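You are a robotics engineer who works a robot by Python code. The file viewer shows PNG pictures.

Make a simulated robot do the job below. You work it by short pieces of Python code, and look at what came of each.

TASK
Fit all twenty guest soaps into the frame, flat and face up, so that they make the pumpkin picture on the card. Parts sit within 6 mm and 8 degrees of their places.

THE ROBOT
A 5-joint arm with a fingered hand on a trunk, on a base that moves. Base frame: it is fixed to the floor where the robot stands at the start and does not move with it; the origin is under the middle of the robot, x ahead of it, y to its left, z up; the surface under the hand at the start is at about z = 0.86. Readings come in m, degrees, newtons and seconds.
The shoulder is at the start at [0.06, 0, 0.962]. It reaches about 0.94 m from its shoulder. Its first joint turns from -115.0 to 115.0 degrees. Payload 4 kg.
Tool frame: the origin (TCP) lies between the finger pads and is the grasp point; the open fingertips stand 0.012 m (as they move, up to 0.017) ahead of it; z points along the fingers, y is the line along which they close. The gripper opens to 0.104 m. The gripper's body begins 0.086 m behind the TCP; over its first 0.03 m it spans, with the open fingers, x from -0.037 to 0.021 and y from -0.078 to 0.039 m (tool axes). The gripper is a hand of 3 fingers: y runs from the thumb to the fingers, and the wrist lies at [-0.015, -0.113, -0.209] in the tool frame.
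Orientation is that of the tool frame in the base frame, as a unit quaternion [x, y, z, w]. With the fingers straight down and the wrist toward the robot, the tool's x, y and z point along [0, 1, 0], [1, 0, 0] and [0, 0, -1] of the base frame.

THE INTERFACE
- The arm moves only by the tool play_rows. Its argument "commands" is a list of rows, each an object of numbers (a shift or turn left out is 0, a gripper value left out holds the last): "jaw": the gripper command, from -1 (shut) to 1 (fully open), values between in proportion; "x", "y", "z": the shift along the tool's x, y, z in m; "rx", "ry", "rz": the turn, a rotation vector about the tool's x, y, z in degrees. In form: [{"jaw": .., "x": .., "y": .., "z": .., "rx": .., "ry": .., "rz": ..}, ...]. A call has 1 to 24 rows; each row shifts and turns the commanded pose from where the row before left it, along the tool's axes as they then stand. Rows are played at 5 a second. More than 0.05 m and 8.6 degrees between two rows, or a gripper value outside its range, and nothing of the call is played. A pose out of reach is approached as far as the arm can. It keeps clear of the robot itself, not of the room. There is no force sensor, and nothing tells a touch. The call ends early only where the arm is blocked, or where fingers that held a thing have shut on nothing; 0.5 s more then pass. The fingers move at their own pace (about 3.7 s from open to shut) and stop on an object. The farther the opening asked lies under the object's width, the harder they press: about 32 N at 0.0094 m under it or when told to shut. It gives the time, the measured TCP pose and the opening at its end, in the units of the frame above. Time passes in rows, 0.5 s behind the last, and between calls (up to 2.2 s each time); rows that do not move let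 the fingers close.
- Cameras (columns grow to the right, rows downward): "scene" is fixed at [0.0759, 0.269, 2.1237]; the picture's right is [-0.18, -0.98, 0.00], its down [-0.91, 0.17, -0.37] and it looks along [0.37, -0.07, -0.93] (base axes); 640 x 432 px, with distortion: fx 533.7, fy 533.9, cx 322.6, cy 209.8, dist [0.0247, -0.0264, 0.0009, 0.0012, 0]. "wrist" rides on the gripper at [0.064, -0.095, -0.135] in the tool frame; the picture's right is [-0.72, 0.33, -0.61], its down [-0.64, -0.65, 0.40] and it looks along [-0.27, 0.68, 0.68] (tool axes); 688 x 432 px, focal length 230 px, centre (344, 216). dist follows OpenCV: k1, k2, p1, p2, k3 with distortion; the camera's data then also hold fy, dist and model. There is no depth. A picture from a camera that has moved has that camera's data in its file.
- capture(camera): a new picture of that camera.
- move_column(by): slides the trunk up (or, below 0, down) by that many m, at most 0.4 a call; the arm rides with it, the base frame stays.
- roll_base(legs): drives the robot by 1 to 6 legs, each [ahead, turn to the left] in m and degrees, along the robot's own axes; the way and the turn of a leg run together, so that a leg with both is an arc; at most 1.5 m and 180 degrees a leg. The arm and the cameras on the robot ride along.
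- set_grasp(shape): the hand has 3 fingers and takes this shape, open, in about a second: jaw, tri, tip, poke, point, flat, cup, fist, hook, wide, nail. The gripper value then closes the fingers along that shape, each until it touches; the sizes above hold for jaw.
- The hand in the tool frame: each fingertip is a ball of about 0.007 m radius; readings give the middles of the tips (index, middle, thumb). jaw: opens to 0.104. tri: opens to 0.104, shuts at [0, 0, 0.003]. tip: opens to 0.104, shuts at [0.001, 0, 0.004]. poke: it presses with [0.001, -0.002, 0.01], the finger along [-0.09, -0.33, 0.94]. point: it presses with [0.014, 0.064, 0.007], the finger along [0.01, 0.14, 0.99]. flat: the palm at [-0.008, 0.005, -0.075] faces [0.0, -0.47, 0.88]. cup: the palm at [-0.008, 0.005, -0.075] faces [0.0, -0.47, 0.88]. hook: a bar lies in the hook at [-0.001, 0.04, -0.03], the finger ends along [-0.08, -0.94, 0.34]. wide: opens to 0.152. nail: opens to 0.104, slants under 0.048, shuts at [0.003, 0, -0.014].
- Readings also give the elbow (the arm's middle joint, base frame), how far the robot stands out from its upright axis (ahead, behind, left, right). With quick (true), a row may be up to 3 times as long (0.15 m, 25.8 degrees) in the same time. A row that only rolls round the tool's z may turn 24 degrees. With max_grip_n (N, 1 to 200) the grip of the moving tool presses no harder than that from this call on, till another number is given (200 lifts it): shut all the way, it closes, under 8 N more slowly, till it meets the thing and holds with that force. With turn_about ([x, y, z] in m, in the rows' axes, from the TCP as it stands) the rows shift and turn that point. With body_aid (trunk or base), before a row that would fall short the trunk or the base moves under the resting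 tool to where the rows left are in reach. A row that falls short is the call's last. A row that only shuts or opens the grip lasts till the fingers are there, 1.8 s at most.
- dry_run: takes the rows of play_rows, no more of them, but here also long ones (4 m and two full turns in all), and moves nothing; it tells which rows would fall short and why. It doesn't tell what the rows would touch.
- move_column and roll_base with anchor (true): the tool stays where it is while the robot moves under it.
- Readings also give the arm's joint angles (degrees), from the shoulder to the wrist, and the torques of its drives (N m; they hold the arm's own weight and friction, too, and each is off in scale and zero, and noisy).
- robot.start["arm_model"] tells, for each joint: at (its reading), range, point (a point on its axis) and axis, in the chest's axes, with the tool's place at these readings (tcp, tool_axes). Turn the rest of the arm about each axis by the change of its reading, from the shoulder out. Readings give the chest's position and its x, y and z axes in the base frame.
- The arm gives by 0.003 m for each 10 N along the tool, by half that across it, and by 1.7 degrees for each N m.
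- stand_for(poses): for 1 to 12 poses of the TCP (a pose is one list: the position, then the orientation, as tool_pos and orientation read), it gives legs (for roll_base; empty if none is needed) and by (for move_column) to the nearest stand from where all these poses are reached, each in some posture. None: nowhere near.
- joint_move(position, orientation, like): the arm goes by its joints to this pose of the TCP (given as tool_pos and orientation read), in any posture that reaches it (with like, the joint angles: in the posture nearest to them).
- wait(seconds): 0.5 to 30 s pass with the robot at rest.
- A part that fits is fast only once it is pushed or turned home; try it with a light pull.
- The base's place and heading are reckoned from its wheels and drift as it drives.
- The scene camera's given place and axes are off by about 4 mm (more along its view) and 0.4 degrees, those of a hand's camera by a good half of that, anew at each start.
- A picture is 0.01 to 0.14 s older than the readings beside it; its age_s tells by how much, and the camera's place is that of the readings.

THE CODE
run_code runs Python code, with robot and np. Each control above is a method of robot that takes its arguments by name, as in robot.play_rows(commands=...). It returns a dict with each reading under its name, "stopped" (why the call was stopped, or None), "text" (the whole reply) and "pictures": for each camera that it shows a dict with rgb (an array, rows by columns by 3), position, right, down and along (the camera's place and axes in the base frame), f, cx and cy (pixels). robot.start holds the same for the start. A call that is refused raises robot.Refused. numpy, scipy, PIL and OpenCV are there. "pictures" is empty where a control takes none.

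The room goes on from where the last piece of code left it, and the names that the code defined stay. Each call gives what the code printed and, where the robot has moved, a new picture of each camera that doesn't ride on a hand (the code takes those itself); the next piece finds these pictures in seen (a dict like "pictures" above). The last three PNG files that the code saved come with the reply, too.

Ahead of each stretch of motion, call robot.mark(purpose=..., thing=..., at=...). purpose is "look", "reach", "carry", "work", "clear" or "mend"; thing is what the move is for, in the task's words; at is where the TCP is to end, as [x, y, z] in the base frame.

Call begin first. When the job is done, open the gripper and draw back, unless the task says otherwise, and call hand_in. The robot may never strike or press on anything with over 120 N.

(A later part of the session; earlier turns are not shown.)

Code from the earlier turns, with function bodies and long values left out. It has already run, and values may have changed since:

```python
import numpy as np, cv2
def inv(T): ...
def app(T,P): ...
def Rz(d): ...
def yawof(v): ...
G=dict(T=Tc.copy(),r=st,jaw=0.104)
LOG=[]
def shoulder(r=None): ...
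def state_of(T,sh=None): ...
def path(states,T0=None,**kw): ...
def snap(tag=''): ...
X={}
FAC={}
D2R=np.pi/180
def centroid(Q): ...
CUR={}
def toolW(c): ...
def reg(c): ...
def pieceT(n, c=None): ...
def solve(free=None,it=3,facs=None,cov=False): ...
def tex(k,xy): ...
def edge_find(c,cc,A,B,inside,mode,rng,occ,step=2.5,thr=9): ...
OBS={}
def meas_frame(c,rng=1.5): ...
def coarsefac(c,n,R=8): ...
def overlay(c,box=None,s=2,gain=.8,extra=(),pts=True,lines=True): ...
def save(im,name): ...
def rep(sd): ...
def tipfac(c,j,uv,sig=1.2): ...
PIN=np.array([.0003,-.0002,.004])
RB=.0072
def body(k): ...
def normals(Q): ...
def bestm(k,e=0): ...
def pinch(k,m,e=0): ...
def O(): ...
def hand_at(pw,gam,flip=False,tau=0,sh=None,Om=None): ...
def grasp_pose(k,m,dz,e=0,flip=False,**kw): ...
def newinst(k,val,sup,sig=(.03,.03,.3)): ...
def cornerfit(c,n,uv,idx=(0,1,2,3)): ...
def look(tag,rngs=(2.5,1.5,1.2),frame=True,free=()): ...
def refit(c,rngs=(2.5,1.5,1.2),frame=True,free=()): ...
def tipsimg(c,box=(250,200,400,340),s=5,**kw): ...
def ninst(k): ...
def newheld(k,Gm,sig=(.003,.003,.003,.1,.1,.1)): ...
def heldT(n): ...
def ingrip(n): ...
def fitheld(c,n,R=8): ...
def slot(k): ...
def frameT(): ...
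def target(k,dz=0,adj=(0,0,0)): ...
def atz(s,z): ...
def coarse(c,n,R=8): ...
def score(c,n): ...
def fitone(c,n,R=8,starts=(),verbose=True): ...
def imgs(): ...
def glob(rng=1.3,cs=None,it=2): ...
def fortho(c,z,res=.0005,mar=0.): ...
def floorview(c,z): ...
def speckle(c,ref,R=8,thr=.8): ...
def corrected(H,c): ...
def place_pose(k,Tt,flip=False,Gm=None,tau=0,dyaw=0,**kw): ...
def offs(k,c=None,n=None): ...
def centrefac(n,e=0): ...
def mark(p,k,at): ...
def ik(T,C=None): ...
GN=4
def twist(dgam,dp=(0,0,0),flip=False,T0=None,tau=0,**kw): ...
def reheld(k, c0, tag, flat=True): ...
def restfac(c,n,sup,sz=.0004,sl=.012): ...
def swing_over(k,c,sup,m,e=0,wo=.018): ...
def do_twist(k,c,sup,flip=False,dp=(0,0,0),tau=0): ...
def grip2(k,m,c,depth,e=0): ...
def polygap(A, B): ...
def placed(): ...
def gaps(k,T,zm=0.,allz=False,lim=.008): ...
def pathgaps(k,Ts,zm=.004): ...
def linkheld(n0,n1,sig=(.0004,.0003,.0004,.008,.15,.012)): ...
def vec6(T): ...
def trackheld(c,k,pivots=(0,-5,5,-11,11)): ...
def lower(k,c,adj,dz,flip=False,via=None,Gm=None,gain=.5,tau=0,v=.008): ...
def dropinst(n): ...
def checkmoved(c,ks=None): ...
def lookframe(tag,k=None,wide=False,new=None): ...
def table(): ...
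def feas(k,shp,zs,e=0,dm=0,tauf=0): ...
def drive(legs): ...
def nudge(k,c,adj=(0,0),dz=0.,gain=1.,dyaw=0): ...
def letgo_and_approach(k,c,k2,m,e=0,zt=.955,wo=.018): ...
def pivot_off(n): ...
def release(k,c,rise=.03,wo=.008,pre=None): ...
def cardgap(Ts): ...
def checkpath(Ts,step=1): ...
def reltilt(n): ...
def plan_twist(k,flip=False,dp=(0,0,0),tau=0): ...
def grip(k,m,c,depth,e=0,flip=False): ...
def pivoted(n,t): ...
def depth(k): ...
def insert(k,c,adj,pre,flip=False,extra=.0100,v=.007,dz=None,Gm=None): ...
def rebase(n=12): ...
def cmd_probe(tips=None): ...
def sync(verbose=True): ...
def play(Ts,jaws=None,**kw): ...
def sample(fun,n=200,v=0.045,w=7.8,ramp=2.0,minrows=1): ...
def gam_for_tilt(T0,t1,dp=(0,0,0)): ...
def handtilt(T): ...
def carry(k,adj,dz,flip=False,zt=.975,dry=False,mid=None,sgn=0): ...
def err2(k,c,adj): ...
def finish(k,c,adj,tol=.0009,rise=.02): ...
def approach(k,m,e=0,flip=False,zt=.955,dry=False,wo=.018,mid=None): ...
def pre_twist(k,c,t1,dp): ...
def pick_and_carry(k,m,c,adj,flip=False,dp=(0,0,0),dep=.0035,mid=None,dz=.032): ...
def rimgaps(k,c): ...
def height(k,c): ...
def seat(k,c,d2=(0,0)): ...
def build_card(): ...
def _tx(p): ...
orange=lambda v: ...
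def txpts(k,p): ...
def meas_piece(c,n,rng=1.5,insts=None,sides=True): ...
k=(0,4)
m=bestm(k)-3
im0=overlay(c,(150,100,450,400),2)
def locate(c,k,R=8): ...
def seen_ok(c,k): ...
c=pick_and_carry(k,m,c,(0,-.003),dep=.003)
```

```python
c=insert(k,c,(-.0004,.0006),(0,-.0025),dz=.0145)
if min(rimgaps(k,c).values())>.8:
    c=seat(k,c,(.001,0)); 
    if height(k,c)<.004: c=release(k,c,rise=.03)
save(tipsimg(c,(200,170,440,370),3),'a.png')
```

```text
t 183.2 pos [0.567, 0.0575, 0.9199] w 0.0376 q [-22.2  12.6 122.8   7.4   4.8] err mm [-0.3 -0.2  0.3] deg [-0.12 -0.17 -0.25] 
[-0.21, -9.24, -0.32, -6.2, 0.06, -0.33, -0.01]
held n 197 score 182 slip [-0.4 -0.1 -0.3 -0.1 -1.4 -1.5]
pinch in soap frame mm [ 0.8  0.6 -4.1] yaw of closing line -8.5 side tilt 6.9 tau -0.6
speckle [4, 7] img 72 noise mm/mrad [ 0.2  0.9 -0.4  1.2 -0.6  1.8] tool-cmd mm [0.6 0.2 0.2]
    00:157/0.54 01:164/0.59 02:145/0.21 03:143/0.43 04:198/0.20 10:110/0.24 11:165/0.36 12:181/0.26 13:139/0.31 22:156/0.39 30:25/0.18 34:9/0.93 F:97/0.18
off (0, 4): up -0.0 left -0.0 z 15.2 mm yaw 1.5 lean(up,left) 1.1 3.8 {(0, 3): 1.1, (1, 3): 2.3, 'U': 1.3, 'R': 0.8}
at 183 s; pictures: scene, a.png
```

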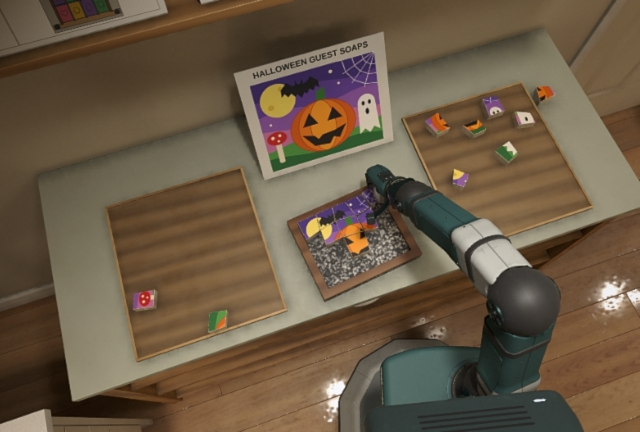

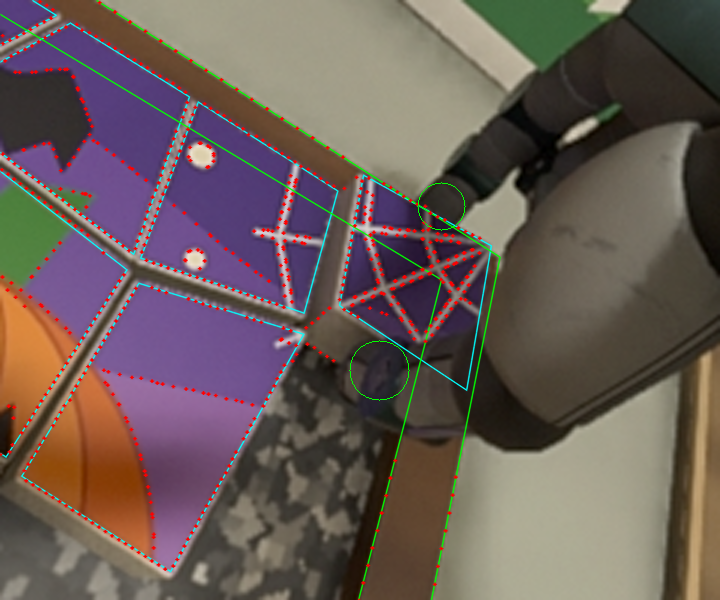

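```python
c=seat(k,c,(.0005,0))
if height(k,c)<.004: c=release(k,c,rise=.03)
save(tipsimg(c,(200,170,440,370),3),'a.png')
```

```text
t 184.5 pos [0.5685, 0.0571, 0.9059] w 0.0377 q [-22.2  14.5 123.2   5.1   4.8] err mm [ 0.9 -0.9  0.7] deg [ 0.05 -0.17 -0.24] 
[-0.3, -8.85, -0.43, -6.32, 0.07, -0.44, -0.01]
held n 188 score 174 slip [ 0.4 -0.2  0.1 -0.3  3.5  0.8]
pinch in soap frame mm [ 0.9  0.2 -3.9] yaw of closing line -7.7 side tilt 3.4 tau -0.4
speckle [4, 5] img 73 noise mm/mrad [ 0.9 -0.1  0.8  0.3  0.6  2.3] tool-cmd mm [1.2 0.3 0.1]
    00:158/0.56 01:178/0.85 02:152/0.23 03:165/0.64 04:188/0.19 10:109/0.22 11:165/0.37 12:198/0.45 13:146/0.35 22:164/0.54 30:17/0.34 34:8/0.68 F:104/0.20
off (0, 4): up 1.0 left 1.2 z 0.2 mm yaw 0.7 lean(up,left) 0.4 0.4 {(0, 3): 0.1, (1, 3): 3.4, 'U': 0.5, 'R': 2.6}
t 186.8 pos [0.5673, 0.0578, 0.9342] w 0.0453 q [-22.2  11.1 122.    9.8   4.8] err mm [-0.2 -0.  -1. ] deg [ 0.04 -0.16 -0.24] 
('p', (0, 4), 6) n 184 med 0.19 score 168 moved [ 0.2  0.2 -0.5]
speckle [4, 7] img 74 noise mm/mrad [ 0.7  0.  -0.1  0.3  1.3  1.7] tool-cmd mm [ 0.2  0.3 -0.6]
    00:159/0.68 01:156/0.42 02:141/0.24 03:156/0.51 04:185/0.20 10:107/0.27 11:163/0.38 12:179/0.38 13:130/0.36 22:188/0.44 30:29/0.29 32:10/0.21 34:21/0.46 F:107/0.18
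  1.1   0.2   0.2 |   1.4   0.1  -0.4 |   1.3  -0.6  -0.1 |   1.0   0.2  -0.9 |   1.3   1.3   0.1
                  |   1.7  -0.9  -0.4 |   0.7  -0.7  -0.8 |  -1.2  -1.5  -0.2 |                  
                  |                   |   0.3  -0.8   1.4 |                   |                  
                  |                   |                   |                   |
at 187 s; pictures: scene, a.png
```

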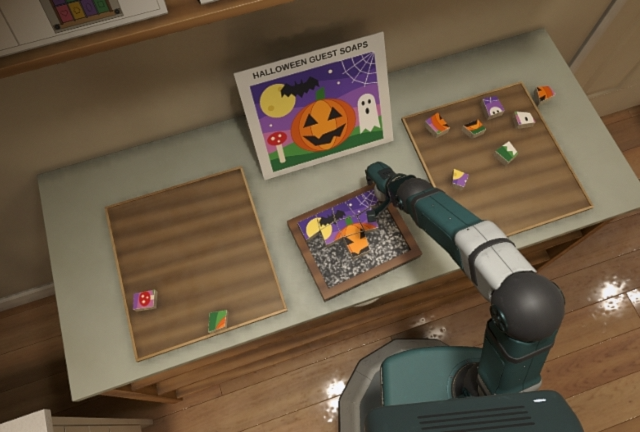

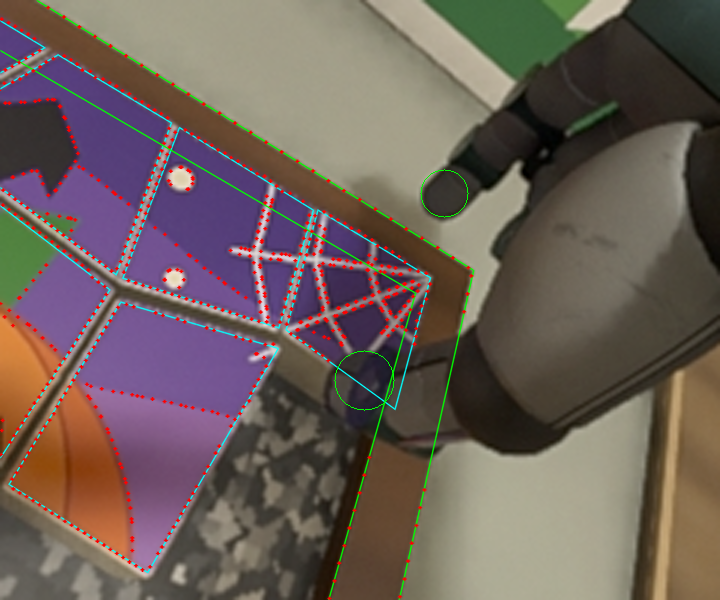

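```python
sd=glob(cs=LOG[-10:])
k=(1,4); m=bestm(k); c=approach(k,m,mid=(.62,-.15)); save(tipsimg(c,(200,160,440,360),3),'a.png'); assert seen_ok(c,k)
c=pick_and_carry(k,m,c,(-.003,-.003),dep=.003,mid=(.63,-.15)); table()
```

```text
tilt -22.2 w 0.0508 rows 13 card 0.116 [  9.3  47.6  67.1  23.  -34.1]
t 189.8 pos [0.7821, -0.3183, 0.9179] w 0.0696 q [  9.3  47.8  66.8  23.  -33.8] err mm [ 0.8 -0.2 -1.1] deg [-0.03  0.11  0.15] 
img 75 noise mm/mrad [-1.   0.6  0.2  2.9 -0.3  2.2] tool-cmd mm [ 2.3 -1.  -1.2]
    14:192/0.26 21:220/0.66 23:62/0.65 24:135/0.35 32:160/0.64
score 177 of 192
t 192.1 pos [0.7814, -0.3186, 0.8919] w 0.0482 q [  9.3  49.4  68.5  19.8 -33.9] err mm [ 0.7 -1.1 -0.1] deg [-0.02 -0.28  0.01] 
w 0.0509 [[-0.0004, 0.0285, 0.0041], [-0.0087, -0.0035, -0.0495], [-0.0003, -0.0342, 0.0023]]
img 76 noise mm/mrad [ 0.4  0.3  1.1  2.6 -0.   0.2] tool-cmd mm [ 0.9 -1.3 -0.6]
    21:189/0.64 23:69/0.63 24:138/0.40 32:169/0.65
('g', (1, 4), 1) n 165 med 0.35 score 149 moved [-1.5  1.1  0.7 -0.2  0.6 -0.3]
pinch in soap frame mm [ 3.5 -2.6 -4.3] yaw of closing line -3.2 side tilt -21.8 tau -0.6
place tilt -0.6 to 7.9 swivel -39.1 [-21.3   7.  131.3   4.8  -1. ] (0, True)
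t 194.5 pos [0.781, -0.3194, 0.8928] w 0.0467 q [11.7 51.2 64.1 27.1 13.2] err mm [0.7 0.1 0.7] deg [0.17 0.08 0.17] 
[0.67, -16.31, -0.34, -7.14, 0.05, -0.39, -0.02]
img 77 noise mm/mrad [-0.2  0.3  0.5 -1.8 -2.7  1.5] tool-cmd mm [ 0.8 -0.7 -0.3]
    21:159/0.23 24:79/0.56 32:142/0.43
('g', (1, 4), 2) n 149 med 0.19 score 138 moved [ 0.4 -0.1  0.3  1.5  0.2  1.2]
pinch in soap frame mm [ 3.  -2.7 -4.6] yaw of closing line -4.3 side tilt 6.4 tau -0.9
soap at [ 0.7761 -0.3256  0.8926] up dir -28.4 lean 1.8
pinch in soap frame mm [ 2.8 -2.5 -4.3] yaw of closing line -4.3 side tilt 6.7 tau -0.8
tilt 0.3 lean 0.8
0 15 8.4 {} card 0.130
t 197.9 pos [0.5218, 0.0389, 0.9354] w 0.0472 q [-21.4   3.7 130.8   8.6   0.5] err mm [ 0.5 -0.5 -1.5] deg [ 0.13 -0.   -0.01] 
held n 177 score 160 slip [ 0.7 -0.6  0.3 -0.7  7.7  2.1]
pinch in soap frame mm [ 3.4 -3.2 -4. ] yaw of closing line -2.2 side tilt -1.1 tau -0.2
speckle [11, 42] img 78 noise mm/mrad [ 0.4 -0.2 -0.2 -0.3 -0.1  0.4] tool-cmd mm [-0.5 -1.1 -0.8]
    00:138/0.59 01:130/0.35 02:120/0.36 03:141/0.39 04:120/0.32 10:101/0.20 11:150/0.36 12:141/0.47 13:111/0.36 14:177/0.36 22:199/0.46 24:10/0.36 30:132/0.34 34:56/0.32 F:160/0.24
off (1, 4): up -4.2 left -2.6 z 31.1 mm yaw -2.1 lean(up,left) 0.2 -1.5 {(0, 3): 6.8, (0, 4): 5.5, (1, 3): 2.2, 'R': -1.6}
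[0.09, -7.23, -0.23, -6.19, 0.07, -0.45, -0.01]
  1.3   0.1   0.3 |   1.4   0.1  -0.2 |   1.3  -0.5  -0.1 |   1.0   0.2  -0.8 |   1.3   1.3   0.1
                  |   1.7  -0.8  -0.4 |   0.8  -0.7  -0.7 |  -1.2  -1.6  -0.1 |                  
                  |                   |   0.3  -0.9   1.4 |                   |                  
                  |                   |                   |                   |
at 198 s; pictures: scene, a.png
```

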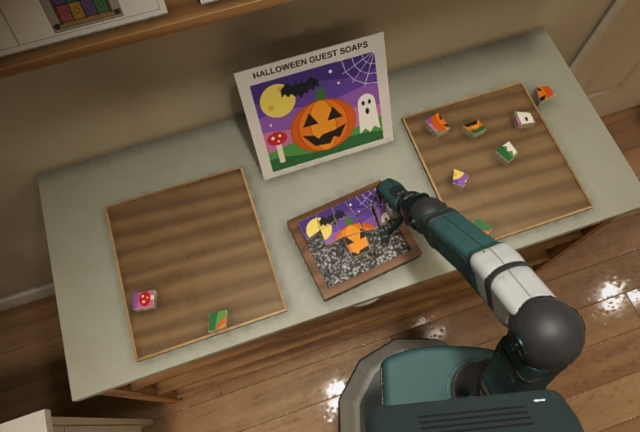

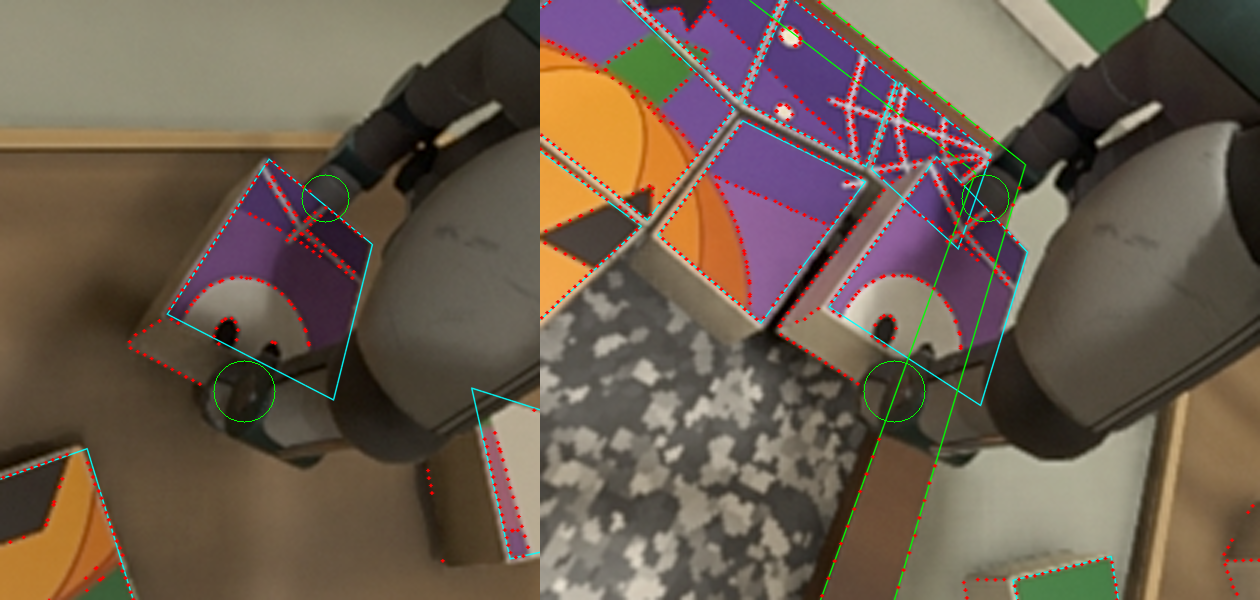

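```python
sd=glob(cs=LOG[-4:]); print(offs(k,c))
adj=(.0015,.0018); c=insert(k,c,adj,(-.003,-.0035),extra=.0103); table()
save(tipsimg(c,(200,170,440,370),3),'a.png')
```

```text
off (1, 4): up -3.9 left -2.8 z 30.5 mm yaw -2.2 lean(up,left) -0.1 -1.6
t 199.4 pos [0.5245, 0.0438, 0.9208] w 0.0471 q [-22.2   6.5 130.7   5.9  -1.4] err mm [-0.1 -1.1  1.3] deg [ 0.16  0.07 -0.08] 
[-0.39, -7.87, -0.34, -6.63, 0.04, -0.41, 0.02]
held n 144 score 136 slip [-0.5 -0.1 -0.1 -0.3 -1.6 -0.8]
pinch in soap frame mm [ 3.3 -2.5 -3.5] yaw of closing line -2.9 side tilt 0.4 tau 0.3
moved (1, 3) [0.  1.  0.8] score 40->86
speckle [11, 38] img 79 noise mm/mrad [ 0.4 -0.1  0.4 -0.6 -1.8 -0.6] tool-cmd mm [-0.  -0.4  0.2]
    00:144/0.42 01:132/0.22 02:124/0.35 03:141/0.36 04:95/0.22 10:108/0.20 11:161/0.24 12:147/0.42 13:96/0.21 14:146/0.20 22:216/0.37 24:9/0.38 30:129/0.25 34:49/0.33 F:151/0.19
off (1, 4): up 1.1 left 0.3 z 14.2 mm yaw 0.8 lean(up,left) -0.3 1.2 {(0, 3): 1.7, (0, 4): 1.2, (1, 3): 0.7, 'R': 1.5}
  1.3   0.1   0.4 |   1.4   0.1  -0.2 |   1.3  -0.5  -0.1 |   1.0   0.3  -0.8 |   1.2   1.3   0.1
                  |   1.7  -0.7  -0.4 |   0.7  -0.6  -0.7 |  -0.9  -0.5   0.7 |                  
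                  |                   |   0.2  -0.9   1.4 |                   |                  
                  |                   |                   |                   |
at 199 s; pictures: scene, a.png
```

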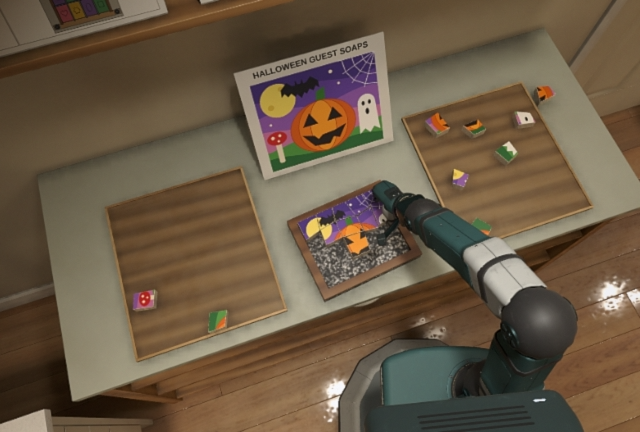

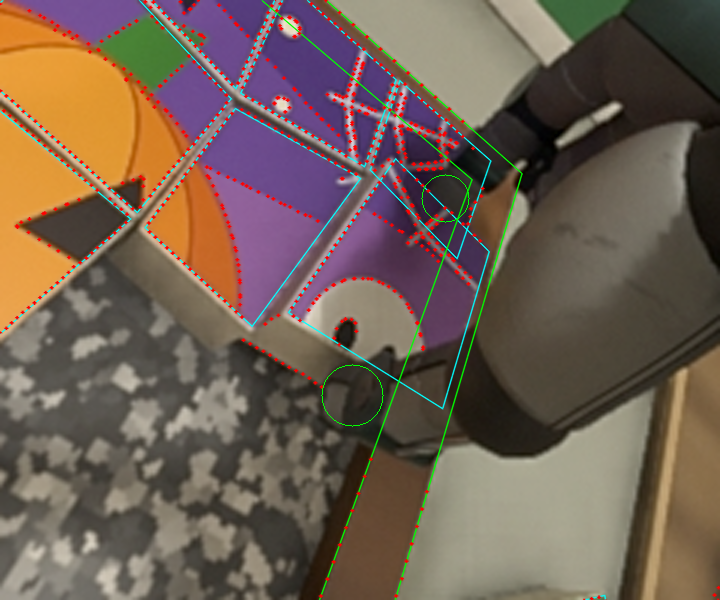

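```python
c=release(k,c,rise=.02,wo=.012,pre=(0,.0003,-.001))
save(tipsimg(c,(200,170,440,370),3),'a.png')
```

```text
t 201.7 pos [0.5227, 0.0462, 0.9372] w 0.0619 q [-22.3   4.3 129.8   9.   -1.2] err mm [-1.7  1.2 -1.6] deg [0.   0.06 0.05] 
('p', (1, 4), 5) n 143 med 0.33 score 133 moved [ 1.1 -2.2 -0.7]
moved (1, 3) [-0.1  0.7 -0.1] score 65->101
speckle [13, 40] img 80 noise mm/mrad [-0.5  0.4 -0.5 -0.1  0.2 -1. ] tool-cmd mm [-0.3  0.8 -1.1]
    00:135/0.53 01:128/0.19 02:119/0.35 03:140/0.35 04:195/0.32 10:104/0.30 11:150/0.35 12:139/0.44 13:117/0.41 14:143/0.29 22:203/0.41 24:20/0.25 30:125/0.34 32:18/0.31 34:53/0.35 F:165/0.20
  1.3   0.1   0.3 |   1.5   0.1  -0.2 |   1.3  -0.5  -0.1 |   1.0   0.3  -0.8 |   1.2   1.3   0.2
                  |   1.7  -0.7  -0.4 |   0.7  -0.6  -0.7 |  -0.7   0.2   0.6 |   1.6  -1.7   0.2
                  |                   |   0.2  -0.9   1.4 |                   |                  
                  |                   |                   |                   |
at 202 s; pictures: scene, a.png
```

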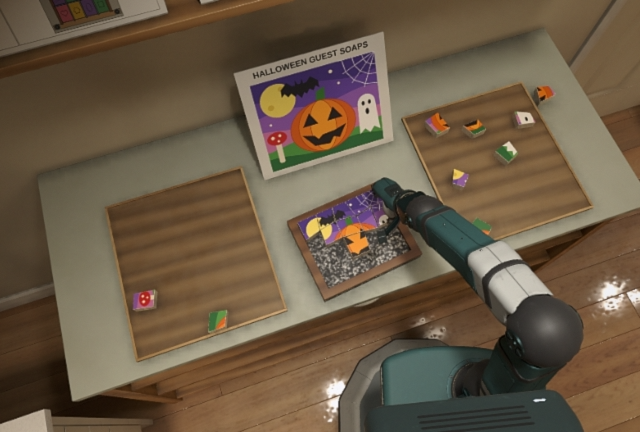

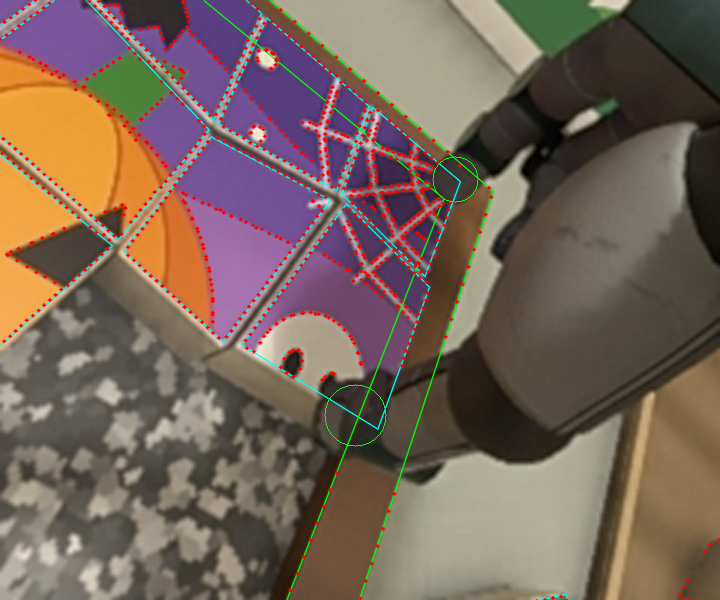

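```python
k=(2,3); m=bestm(k); c=approach(k,m,mid=(.62,-.2)); save(tipsimg(c,(160,120,440,360),3),'a.png'); print(seen_ok(c,k))
```

```text
tilt -32.9 w 0.0399 rows 16 card 0.141 [ 18.3  63.8  40.8  27.5 -47. ]
t 205.5 pos [0.8013, -0.4725, 0.9106] w 0.0573 q [ 18.3  64.5  39.5  28.2 -46.8] err mm [ 1.5 -1.9 -0.1] deg [0.13 0.2  0.21] 
img 81 noise mm/mrad [-0.   0.4  0.3 -1.3 -2.1  1. ] tool-cmd mm [ 2.1 -1.4  0. ]
    23:144/0.23 24:245/0.22
score 131 of 144
True
at 205 s; pictures: scene, a.png
```

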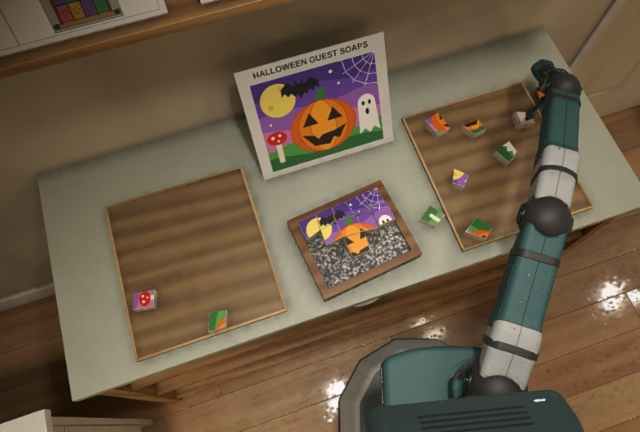

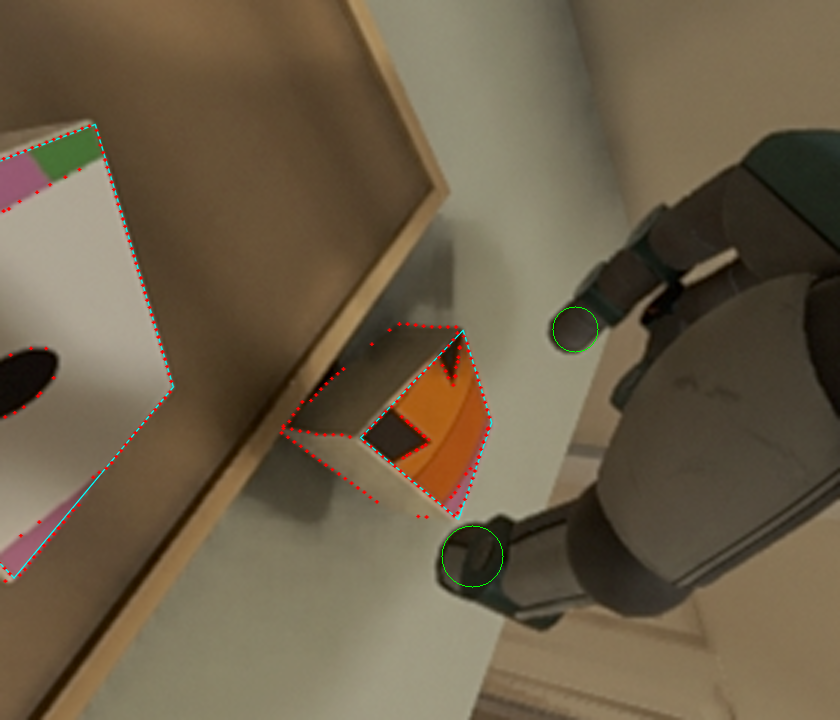

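```python
c=pick_and_carry(k,m,c,(-.0045,-.004),dep=.0035,dp=(-.055,-.025,0),mid=(.62,-.2)); table()
```

```text
t 207.9 pos [0.8006, -0.4726, 0.8846] w 0.0359 q [ 18.4  65.5  41.8  24.8 -46.8] err mm [ 0.8 -2.   1.4] deg [0.16 0.26 0.25] 
w 0.0399 [[0.0005, 0.026, 0.0034], [-0.0088, -0.0046, -0.0516], [0.0006, -0.0277, 0.0033]]
img 82 noise mm/mrad [ 0.8  0.1  0.3  2.3  0.4 -1.3] tool-cmd mm [ 0.7 -1.1  0.6]
    24:277/0.30
('g', (2, 3), 1) n 108 med 0.23 score 99 moved [ 0.1  0.7 -0.1  0.5  0.2 -0.4]
pinch in soap frame mm [ 3.  -1.7 -2.9] yaw of closing line 2.4 side tilt -33.1 tau -0.1
place tilt -0.7 to 7.8 swivel -52.5 [-26.9   0.4 139.3   3.2  -1.1] (0, True)
IK? [ 0.776 -0.483  0.883] [ 21.2  74.2  21.2  45.9 -19.7] 0.0049
Traceback (most recent call last):
  File "code78", line 2, in <module>
    c=pick_and_carry(k,m,c,(-.0045,-.004),dep=.0035,dp=(-.055,-.025,0),mid=(.62,-.2)); table()
  File "code59", line 3, in pick_and_carry
    c=grip2(k,m,c,dep); t0=reltilt(CUR[k]); c=do_twist(k,c,G['sup'],flip=flip,dp=dp); d=reltilt(CUR[k])-t0
                                              ~~~~~~~~^^^^^^^^^^^^^^^^^^^^^^^^^^^^^^
  File "code29", line 11, in do_twist
    mark('work',k,G['T'][:3,3]+dp); Ts=twist(d,dp,w=7,tau=tau); assert checkpath(Ts); r=play(Ts); print(r['joint torques'])
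                                                                       ~~~~~~~~~^^^^
AssertionError
at 208 s; pictures: scene, a.png
```

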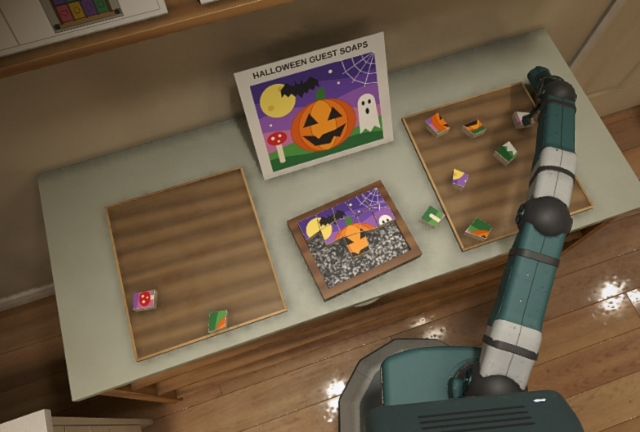

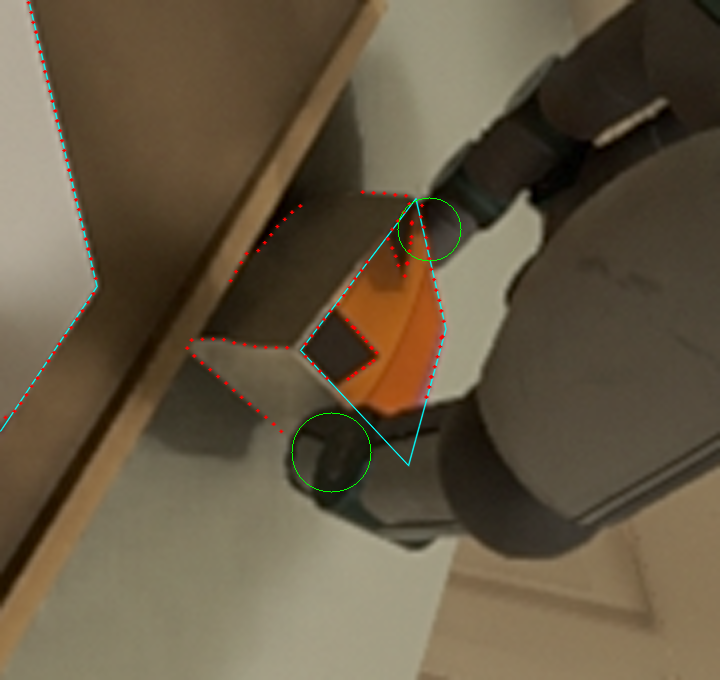

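```python
print(pinch(k,m),centroid(body(k)),centroid(body((1,4))))
def twist(dgam,dp=(0,0,0),flip=False,T0=None,tau=0,**kw):
    T0=G['T'] if T0 is None else T0; p=app(T0,PIN); g=yawof(T0[:3,1]); I=np.eye(4); lead=np.linalg.norm(dp)>.006; kw.setdefault('v',.015)
    return sample(lambda u:hand_at(p+(1-(1-u)**2.5 if lead else u)*np.array(dp),g+(u**1.5 if lead else u)*dgam,flip,tau*u,Om=I)[0],n=60,**kw)
def twist_and_carry(k,c,adj,flip=False,dp=(0,0,0),mid=None,dz=.032):
    t0=reltilt(CUR[k]); c=do_twist(k,c,G['sup'],flip=flip,dp=dp); d=reltilt(CUR[k])-t0
    G['im1']=tipsimg(c,(240,170,420,370),3); G['c']=c; save(G['im1'],'a.png')
    assert .0015<depth(k)<.008 and score(c,CUR[k])>25
    c=carry(k,(*adj,0),dz,flip=flip,sgn=np.sign(d) if abs(d)>3 else 0,mid=mid)
    save(np.hstack([G['im1'],tipsimg(c,(200,170,440,370),3)]),'a.png'); return c
def pick_and_carry(k,m,c,adj,dep=.003,**kw):
    c=grip2(k,m,c,dep); G['c']=c; return twist_and_carry(k,c,adj,**kw)
c=twist_and_carry(k,LOG[-1],(-.0045,-.004),dp=(-.055,-.025,-.001),mid=(.62,-.2)); sd=glob(cs=LOG[-4:]); print(offs(k,c),gaps(k,pieceT(CUR[k],c),allz=True)); table()
```

```text
(array([0.00239396, 0.00009484]), np.float64(0.03993296707147184)) [ 0.00076603 -0.00042406] [ 0.00039923 -0.00022625]
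place tilt -0.7 to 7.8 swivel -52.5 [-26.9   0.4 139.3   3.2  -1.1] (0, True)
t 211.0 pos [0.7433, -0.4994, 0.8819] w 0.0354 q [24.8 63.5 42.6 36.2 12.9] err mm [-1.1 -1.2 -0.5] deg [-0.06  0.09  0.09] 
[0.85, -17.38, -0.34, -7.7, 0.04, -0.37, -0.1]
img 83 noise mm/mrad [ 0.5 -0.1 -0.6  0.2  0.1  1.7] tool-cmd mm [-0.5 -1.3  0.8]
    24:105/0.25
('g', (2, 3), 2) n 85 med 0.23 score 76 moved [-0.   2.2  2.1  0.9 -0.4  1.2]
pinch in soap frame mm [ 2.9 -4.1 -5. ] yaw of closing line 1.2 side tilt 7.0 tau 0.3
soap at [ 0.7396 -0.5036  0.8841] up dir -47.0 lean 1.0
pinch in soap frame mm [ 2.5 -3.9 -4.5] yaw of closing line 1.3 side tilt 7.7 tau 0.3
tilt 0.3 lean 0.4
0 19 8.4 {} card 0.165
t 215.1 pos [0.4668, 0.0682, 0.9383] w 0.0355 q [-27.1  -3.2 138.4   8.    0.8] err mm [ 2.5 -0.2  1.5] deg [0.25 0.18 0.22] 
held n 95 score 84 slip [-0.2 -0.1 -0.3  0.4  5.8 -0.7]
pinch in soap frame mm [ 2.6 -3.6 -4.8] yaw of closing line 0.5 side tilt 1.9 tau -0.0
('p', (0, 4), 7) not seen
speckle [18, 30] img 84 noise mm/mrad [ 0.5 -0.6  1.   0.5 -0.3 -0.2] tool-cmd mm [2.3 0.3 0.7]
    00:83/0.55 01:90/0.36 02:87/0.36 03:102/0.36 10:87/0.27 11:112/0.44 12:114/0.49 13:32/0.49 22:144/0.45 23:95/0.34 30:108/0.36 34:44/0.47 F:160/0.20
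off (2, 3): up -2.8 left -4.7 z 33.2 mm yaw 0.5 lean(up,left) 0.2 1.4 {(1, 2): 6.8, (1, 3): 2.9, (1, 4): 5.5, (2, 2): 5.7}
[-0.5, -5.63, -0.4, -6.43, 0.05, -0.43, 0.02]
off (2, 3): up -3.2 left -4.5 z 33.6 mm yaw 0.5 lean(up,left) 0.4 1.2 {(1, 2): 6.7, (1, 3): 3.3, (1, 4): 6.0, (2, 2): 5.6}
  1.3   0.1   0.3 |   1.5   0.1  -0.2 |   1.3  -0.5  -0.1 |   1.0   0.3  -0.7 |   1.2   1.3   0.2
                  |   1.7  -0.7  -0.5 |   0.7  -0.6  -0.7 |  -0.8   0.1   0.6 |   1.6  -1.8   0.2
                  |                   |   0.2  -0.9   1.4 |                   |                  
                  |                   |                   |                   |
at 215 s; pictures: scene, a.png
```

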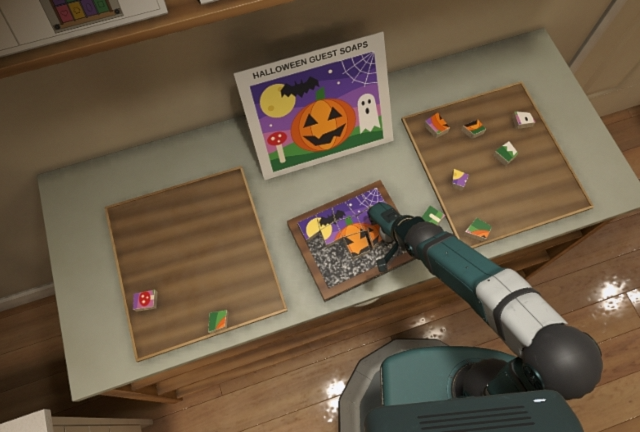

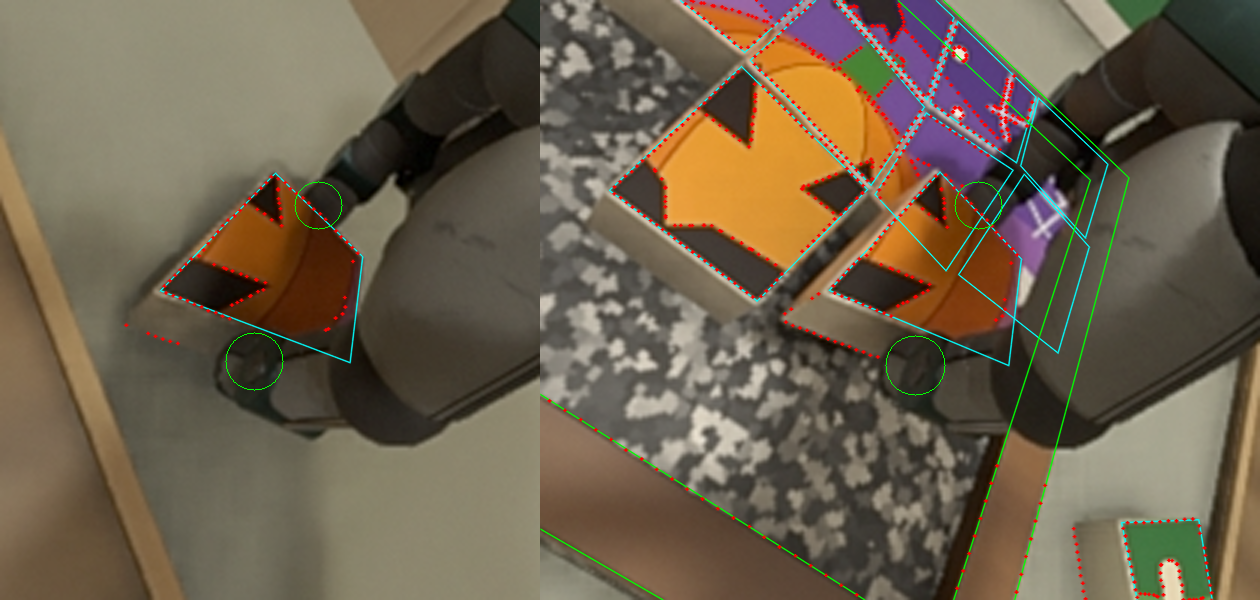

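```python
def wopen(): t=G['r']['fingertips']; return .008+2*abs(t[0][1]+t[2][1]+.001)/2
def finish(k,c,adj,tol=.0011,rise=.02):
    e=err2(k,c,adj); assert np.abs(e).max()<.004
    dz=min(0,depth(k)+.0098-height(k,c)); need=np.abs(e).max()>tol
    return release(k,c,rise=rise,wo=wopen(),pre=(*e,max(dz,-.002)) if need else None)
c=insert(k,c,(.003,.0022),(-.005,-.003),extra=.0098); im0=tipsimg(c,(220,160,420,350),3)
c=finish(k,c,(.0025,.0012),tol=.0013)
save(np.hstack([im0,tipsimg(c,(220,160,420,350),3)]),'a.png')
```

```text
t 216.6 pos [0.4708, 0.0775, 0.9191] w 0.0354 q [-27.8   0.2 138.6   4.    2.4] err mm [0.4 0.9 0. ] deg [-0.04  0.09  0.1 ] 
[-0.76, -6.17, -0.4, -6.96, 0.07, -0.6, 0.05]
held n 88 score 81 slip [-0.4 -0.1 -0.1  0.3 -2.9 -0. ]
pinch in soap frame mm [ 3.  -3.4 -5.3] yaw of closing line 0.5 side tilt 4.6 tau -0.6
moved (1, 1) [-0.2  0.5 -0.8] score 88->103
moved (1, 2) [-0.   1.3 -0.3] score 61->95
moved (1, 3) [ 2.5  0.3 -0.6] score 9->35
moved (2, 2) [-0.   1.8 -1.6] score 45->121
speckle [18, 28] img 85 noise mm/mrad [-0.8 -0.1  0.2  1.  -0.2 -1.3] tool-cmd mm [0.6 0.  0.6]
    00:101/0.77 01:106/0.48 02:100/0.51 03:84/0.53 10:93/0.26 11:119/0.37 12:115/0.60 13:40/0.30 22:135/0.40 23:90/0.23 30:116/0.25 34:15/0.73 F:174/0.29
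off (2, 3): up 3.3 left 1.1 z 15.5 mm yaw 0.0 lean(up,left) 0.5 3.1 {(1, 2): 1.7, (1, 3): 0.4, (1, 4): 4.4, (2, 2): 1.2}
t 218.6 pos [0.4705, 0.0768, 0.9394] w 0.0426 q [-27.8  -2.5 137.5   7.8   2.3] err mm [0.2 0.2 0.3] deg [-0.23  0.04  0.08] 
('p', (2, 3), 5) n 78 med 0.30 score 68 moved [ 0.2 -6.7  0.5]
speckle [18, 29] img 86 noise mm/mrad [-0.  -0.4  0.4  0.1 -0.1 -0.6] tool-cmd mm [ 0.7 -0.1  0.3]
    00:94/0.34 01:103/0.34 02:93/0.35 03:84/0.44 10:90/0.30 11:115/0.40 12:112/0.46 13:76/0.37 14:37/0.24 22:148/0.44 23:78/0.25 30:110/0.24 34:35/0.38 F:164/0.23
  1.4   0.1   0.3 |   1.5   0.1  -0.2 |   1.3  -0.5  -0.1 |   1.0   0.3  -0.7 |   1.2   1.3   0.2
                  |   1.7  -0.0  -1.2 |   1.1   0.7  -1.1 |   1.9  -0.3   0.1 |   1.6  -1.8   0.2
                  |                   |   0.7   1.0  -0.1 |   1.8  -5.4   0.6 |                  
                  |                   |                   |                   |
at 219 s; pictures: scene, a.png
```

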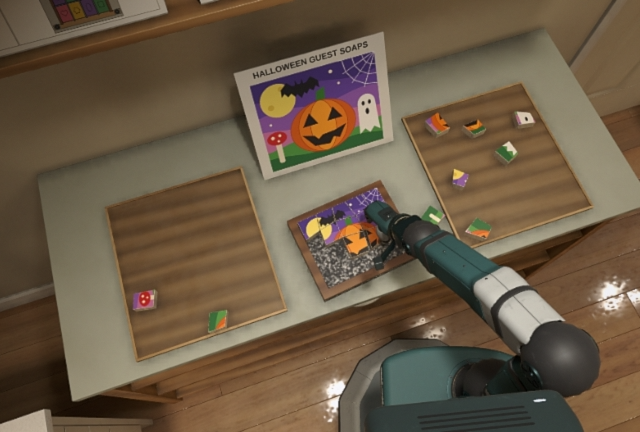

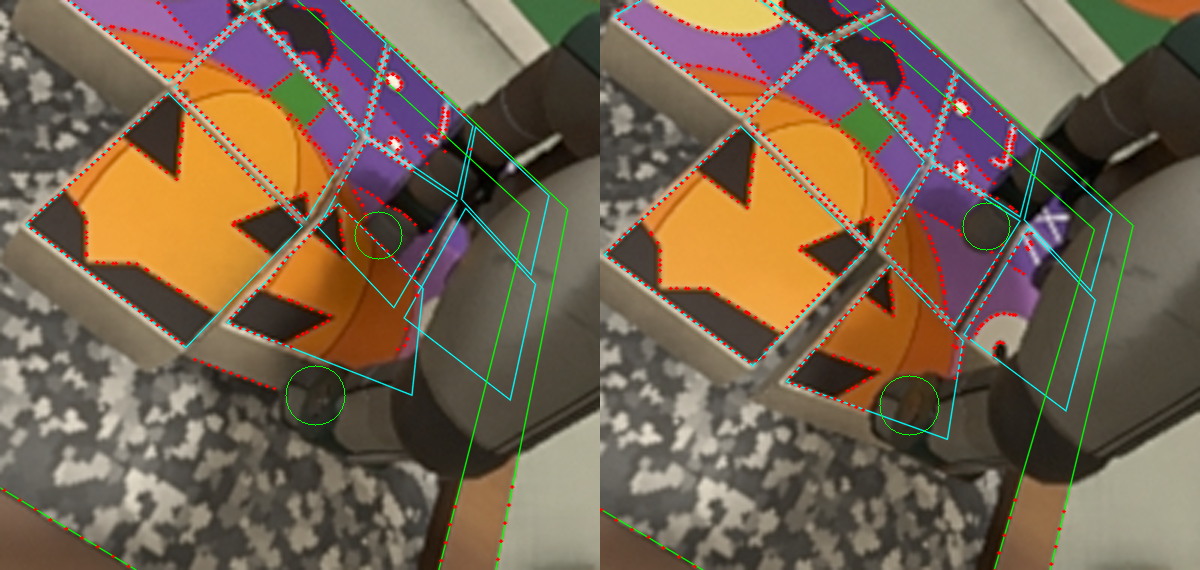

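```python
def pinch(k,m,e=0):
    Q=body(k); cn=centroid(Q); Q=Q-cn; n=normals(Q); d=np.array([np.cos(m*D2R),np.sin(m*D2R)]); e2=(e+2)%4
    a=(n[e]@Q[e]+RB)/(n[e]@d); b=(n[e2]@Q[e2]+RB)/(n[e2]@d)
    return cn+d*(a+b)/2, abs(a-b)-2*RB
def grip(k,m,c,depth,e=0,flip=False):
    H,t,w=grasp_pose(k,m,-depth,e,flip); s1=state_of(H)
    E=(O()@toolW(c))[:3,3]-c['Tc'][:3,3]; tg=Rz(yawof(H[:3,3]-shoulder()))[:,1]; s1[:3]-=.6*np.clip(E@tg,-.0015,.0015)*tg
    Ts=path([s1+[0,0,.015,0,0],s1],v=.016)
    r=play(Ts+[Ts[-1]],[None]*(len(Ts)-2)+[w+.010]*2+[w-.007],max_grip_n=GN); print('w %.4f'%w,r['fingertips'])
    c=reg(snap('grip')); c['cur']=dict(CUR); old=c['cur'].pop(k); refit(c)
    n=newheld(k,inv(toolW(c))@pieceT(old),(.004,.004,.0007,.01,.01,.15)); c['cur'][k]=n; fitone(c,n); return c
k=(2,4); print(feas(k,(inv(O())@np.r_[shoulder(),1])[:2],1.031,dm=-5))
m=bestm(k)+180-5; c=approach(k,m,mid=(.6,-.18)); save(tipsimg(c,(160,120,440,360),3),'a.png'); assert seen_ok(c,k)
c=pick_and_carry(k,m,c,(-.003,-.008),flip=True,dp=(-.004,.004,0)); print(pivot_off(CUR[k])); table()
```

```text
(2, 4) psi   13 F pick tilt  -10 r 0.615 | place tilt   10 r 0.542 q6   96 q7 -163 True
tilt -10.3 w 0.0353 rows 15 card 0.159 [ 16.9  45.8  68.9  27.2 -16.8]
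t 222.0 pos [0.7275, -0.3889, 0.9204] w 0.0513 q [ 16.9  45.7  68.6  27.6 -16.7] err mm [-0.3 -0.4  1.2] deg [0.11 0.13 0.05] 
sync [ 0.2 -0.   0.6] [ 0.01 -0.03  0.01]
img 87 noise mm/mrad [-0.2  0.5 -0.7 -1.7 -0.3  0.9] tool-cmd mm [ 0.3 -1.1  1.2]
    24:121/0.26 32:189/0.23 34:70/0.59
score 113 of 121
t 224.2 pos [0.7274, -0.3884, 0.8936] w 0.033 q [ 16.8  47.6  70.   24.2 -16.7] err mm [-0.6 -0.4  1.4] deg [0.04 0.22 0.1 ] 
w 0.0353 [[0.0002, 0.0222, 0.0036], [-0.0092, -0.0043, -0.0507], [0.0, -0.0237, 0.0035]]
img 88 noise mm/mrad [-0.2 -0.6  0.3  2.6 -1.   6.1] tool-cmd mm [-0.6 -0.3  1. ]
    32:203/0.40 34:82/0.45
('g', (2, 4), 1) n 119 med 0.19 score 113 moved [-0.2 -0.  -0.4  0.3 -0.4 -0.5]
pinch in soap frame mm [ 0.8 -0.  -1.8] yaw of closing line 168.8 side tilt -9.8 tau -0.3
place tilt 11.0 to 19.5 swivel -39.3 [ -28.3   34.    90.8   93.6 -162.1] (0, True)
t 226.7 pos [0.7237, -0.3862, 0.8905] w 0.0327 q [19.  44.1 79.6 15.3 30.3] err mm [ 1.  -0.5 -1.2] deg [ 0.07 -0.14 -0.02] 
[0.08, -14.79, -0.35, -7.1, 0.07, -0.26, -0.11]
img 89 noise mm/mrad [-1.  -0.4 -0.3 -0.4  0.7  0.9] tool-cmd mm [ 0.1 -1.2 -0.7]
    32:207/0.21 34:18/0.19
('g', (2, 4), 2) n 73 med 0.36 score 65 moved [-0.5 -1.3  0.5 -1.1  0.6 -0.8]
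pinch in soap frame mm [ 1.2  1.3 -2.3] yaw of closing line 169.6 side tilt 18.3 tau 0.1
soap at [ 0.721  -0.3949  0.8899] up dir 137.0 lean 1.2
pinch in soap frame mm [ 1.   1.4 -2.8] yaw of closing line 169.9 side tilt 19.1 tau 0.1
tilt 8.5 lean 0.4
0 24 13.9 {(1, 3): 6.8, (1, 4): 5.4, (2, 3): -0.7} card 0.152
Traceback (most recent call last):
  File "code81", line 15, in <module>
    c=pick_and_carry(k,m,c,(-.003,-.008),flip=True,dp=(-.004,.004,0)); print(pivot_off(CUR[k])); table()
  File "code79", line 13, in pick_and_carry
    c=grip2(k,m,c,dep); G['c']=c; return twist_and_carry(k,c,adj,**kw)
                                         ~~~~~~~~~~~~~~~^^^^^^^^^^^^^^
  File "code79", line 10, in twist_and_carry
    c=carry(k,(*adj,0),dz,flip=flip,sgn=np.sign(d) if abs(d)>3 else 0,mid=mid)
  File "code55", line 19, in carry
    pg=pathgaps(k,Ts); print(len(pre),len(Ts),w,pg,'card %.3f'%cardgap(Ts)); assert checkpath(Ts) and all(g>2.5 for g in pg.values())
                                                                                    ^^^^^^^^^^^^^^^^^^^^^^^^^^^^^^^^^^^^^^^^^^^^^^^^^
AssertionError
at 227 s; pictures: scene, a.png
```

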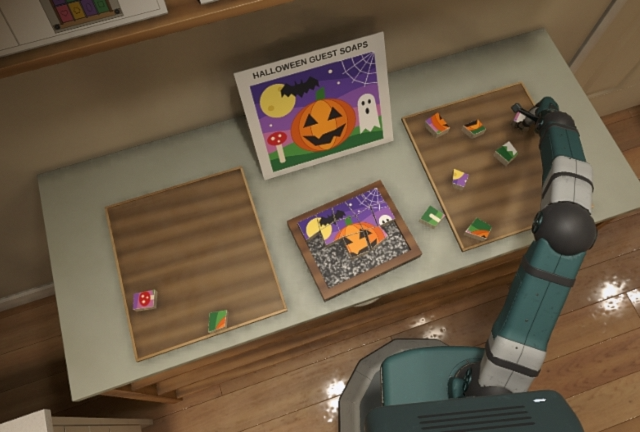

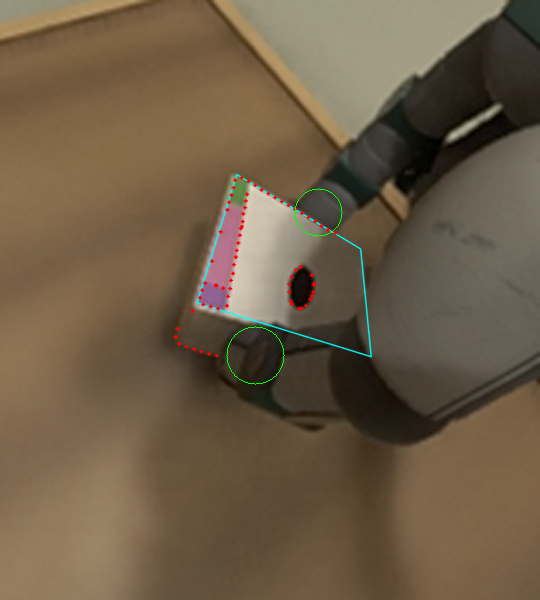

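```python
c=carry(k,(-.003,-.008,0),.036,flip=True,sgn=1); sd=glob(cs=LOG[-4:]); print(offs(k,c),gaps(k,pieceT(CUR[k],c),allz=True)); print(pivot_off(CUR[k])); table()
save(tipsimg(c,(200,170,440,400),3),'a.png')
```

```text
tilt 8.5 lean 0.4
0 24 13.9 {} card 0.152
t 231.9 pos [0.4788, 0.0268, 0.9423] w 0.0315 q [ -26.4   31.1   90.9   96.  -166. ] err mm [ 1.1  0.6 -0.1] deg [-0.22  0.12 -0.07] 
held n 108 score 103 slip [ 0.1 -0.4  0.2 -0.3  6.9 -1. ]
pinch in soap frame mm [ 0.6  1.6 -2.5] yaw of closing line 169.0 side tilt 12.1 tau 0.6
speckle [7, 0] img 90 noise mm/mrad [-0.9 -0.3  0.6  1.4 -1.6  1.1] tool-cmd mm [ 0.2  0.1 -0.2]
    00:14/0.52 01:18/0.51 02:67/0.37 03:95/0.76 04:158/0.43 11:110/0.37 12:125/0.38 13:84/0.36 14:174/0.73 22:67/0.37 24:108/0.18 30:139/0.41 33:91/0.85 F:57/0.22
off (2, 4): up -2.2 left -7.1 z 35.6 mm yaw 0.9 lean(up,left) 0.1 -3.7 {(1, 4): 5.3, (2, 3): 1.9, 'R': -5.4}
[0.56, -12.51, -0.43, -5.61, 0.06, 0.63, 0.01]
off (2, 4): up -2.2 left -7.2 z 35.9 mm yaw 0.9 lean(up,left) 0.2 -3.6 {(1, 4): 5.1, (2, 3): 2.1, 'R': -5.5}
(np.float64(-0.0006774412460031786), np.float64(0.009254201193709))
  1.3   0.1   0.3 |   1.5   0.2  -0.2 |   1.3  -0.4  -0.1 |   1.0   0.3  -0.7 |   1.2   1.3   0.2
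                  |   1.6  -0.0  -1.3 |   0.9   0.7  -1.2 |   2.0  -0.1   0.0 |   1.5  -1.5   0.4
                  |                   |   0.6   1.1  -0.2 |   1.7  -5.3   0.5 |                  
                  |                   |                   |                   |
at 232 s; pictures: scene, a.png
```

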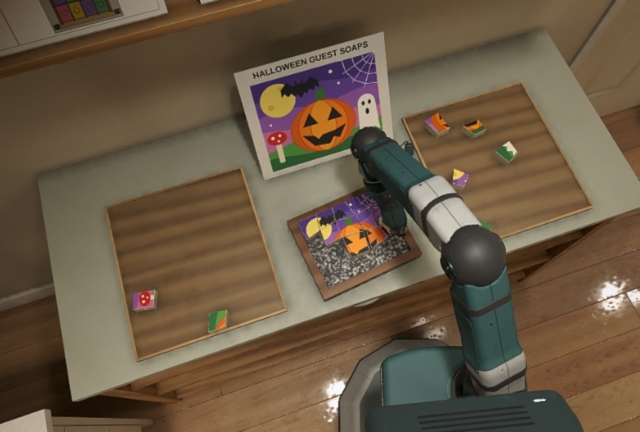

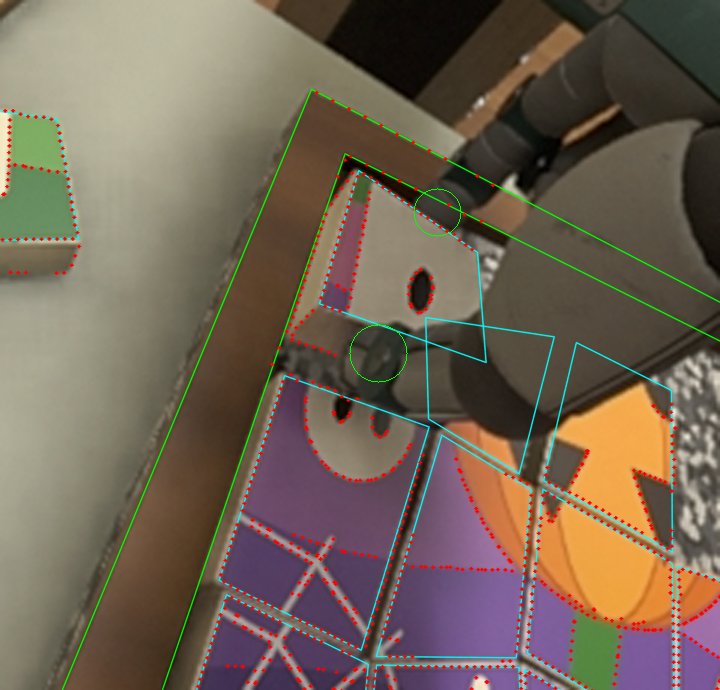

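```python
c=insert(k,c,(.0018,.0028),(-.001,-.0095),flip=True,dz=.0138,v=.006); table()
save(tipsimg(c,(200,170,440,400),3),'a.png')
```

```text
t 233.8 pos [0.4792, 0.0373, 0.9204] w 0.0318 q [ -28.    33.8   90.5   94.  -162.9] err mm [-0.  -0.2  0.3] deg [ 0.01 -0.07  0.01] 
[-0.39, -13.03, -0.32, -5.82, 0.08, 0.5, -0.04]
held n 99 score 94 slip [ 0.4  0.3 -0.1 -0.2  3.5  2.1]
pinch in soap frame mm [ 0.9  1.8 -3. ] yaw of closing line 171.1 side tilt 8.6 tau 0.5
moved (1, 4) [-0.9  1.3 -2.5] score 36->124
moved (2, 2) [-0.6  0.2 -0.8] score 34->43
speckle [6, 0] img 91 noise mm/mrad [-0.5  0.1 -0.6  0.  -0.5 -1.2] tool-cmd mm [ 0.5 -0.6  0.5]
    00:26/0.36 01:36/0.54 02:79/0.28 03:103/0.61 04:178/0.47 11:113/0.33 12:142/0.44 13:79/0.29 14:147/0.38 22:50/0.46 24:99/0.19 30:148/0.34 33:152/0.47 F:54/0.21
off (2, 4): up 1.4 left 1.0 z 14.5 mm yaw -2.0 lean(up,left) 0.9 1.7 {(1, 3): 1.9, (1, 4): 1.0, (2, 3): -5.0, 'R': 1.9}
  1.3   0.1   0.3 |   1.5   0.2  -0.2 |   1.3  -0.4  -0.1 |   1.0   0.3  -0.7 |   1.2   1.3   0.1
                  |   1.6  -0.0  -1.2 |   0.8   0.7  -1.2 |   2.1  -0.1  -0.1 |   1.0  -0.0  -2.1
                  |                   |   0.1   1.5  -1.0 |   1.7  -5.3   0.5 |                  
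                  |                   |                   |                   |
at 234 s; pictures: scene, a.png
```

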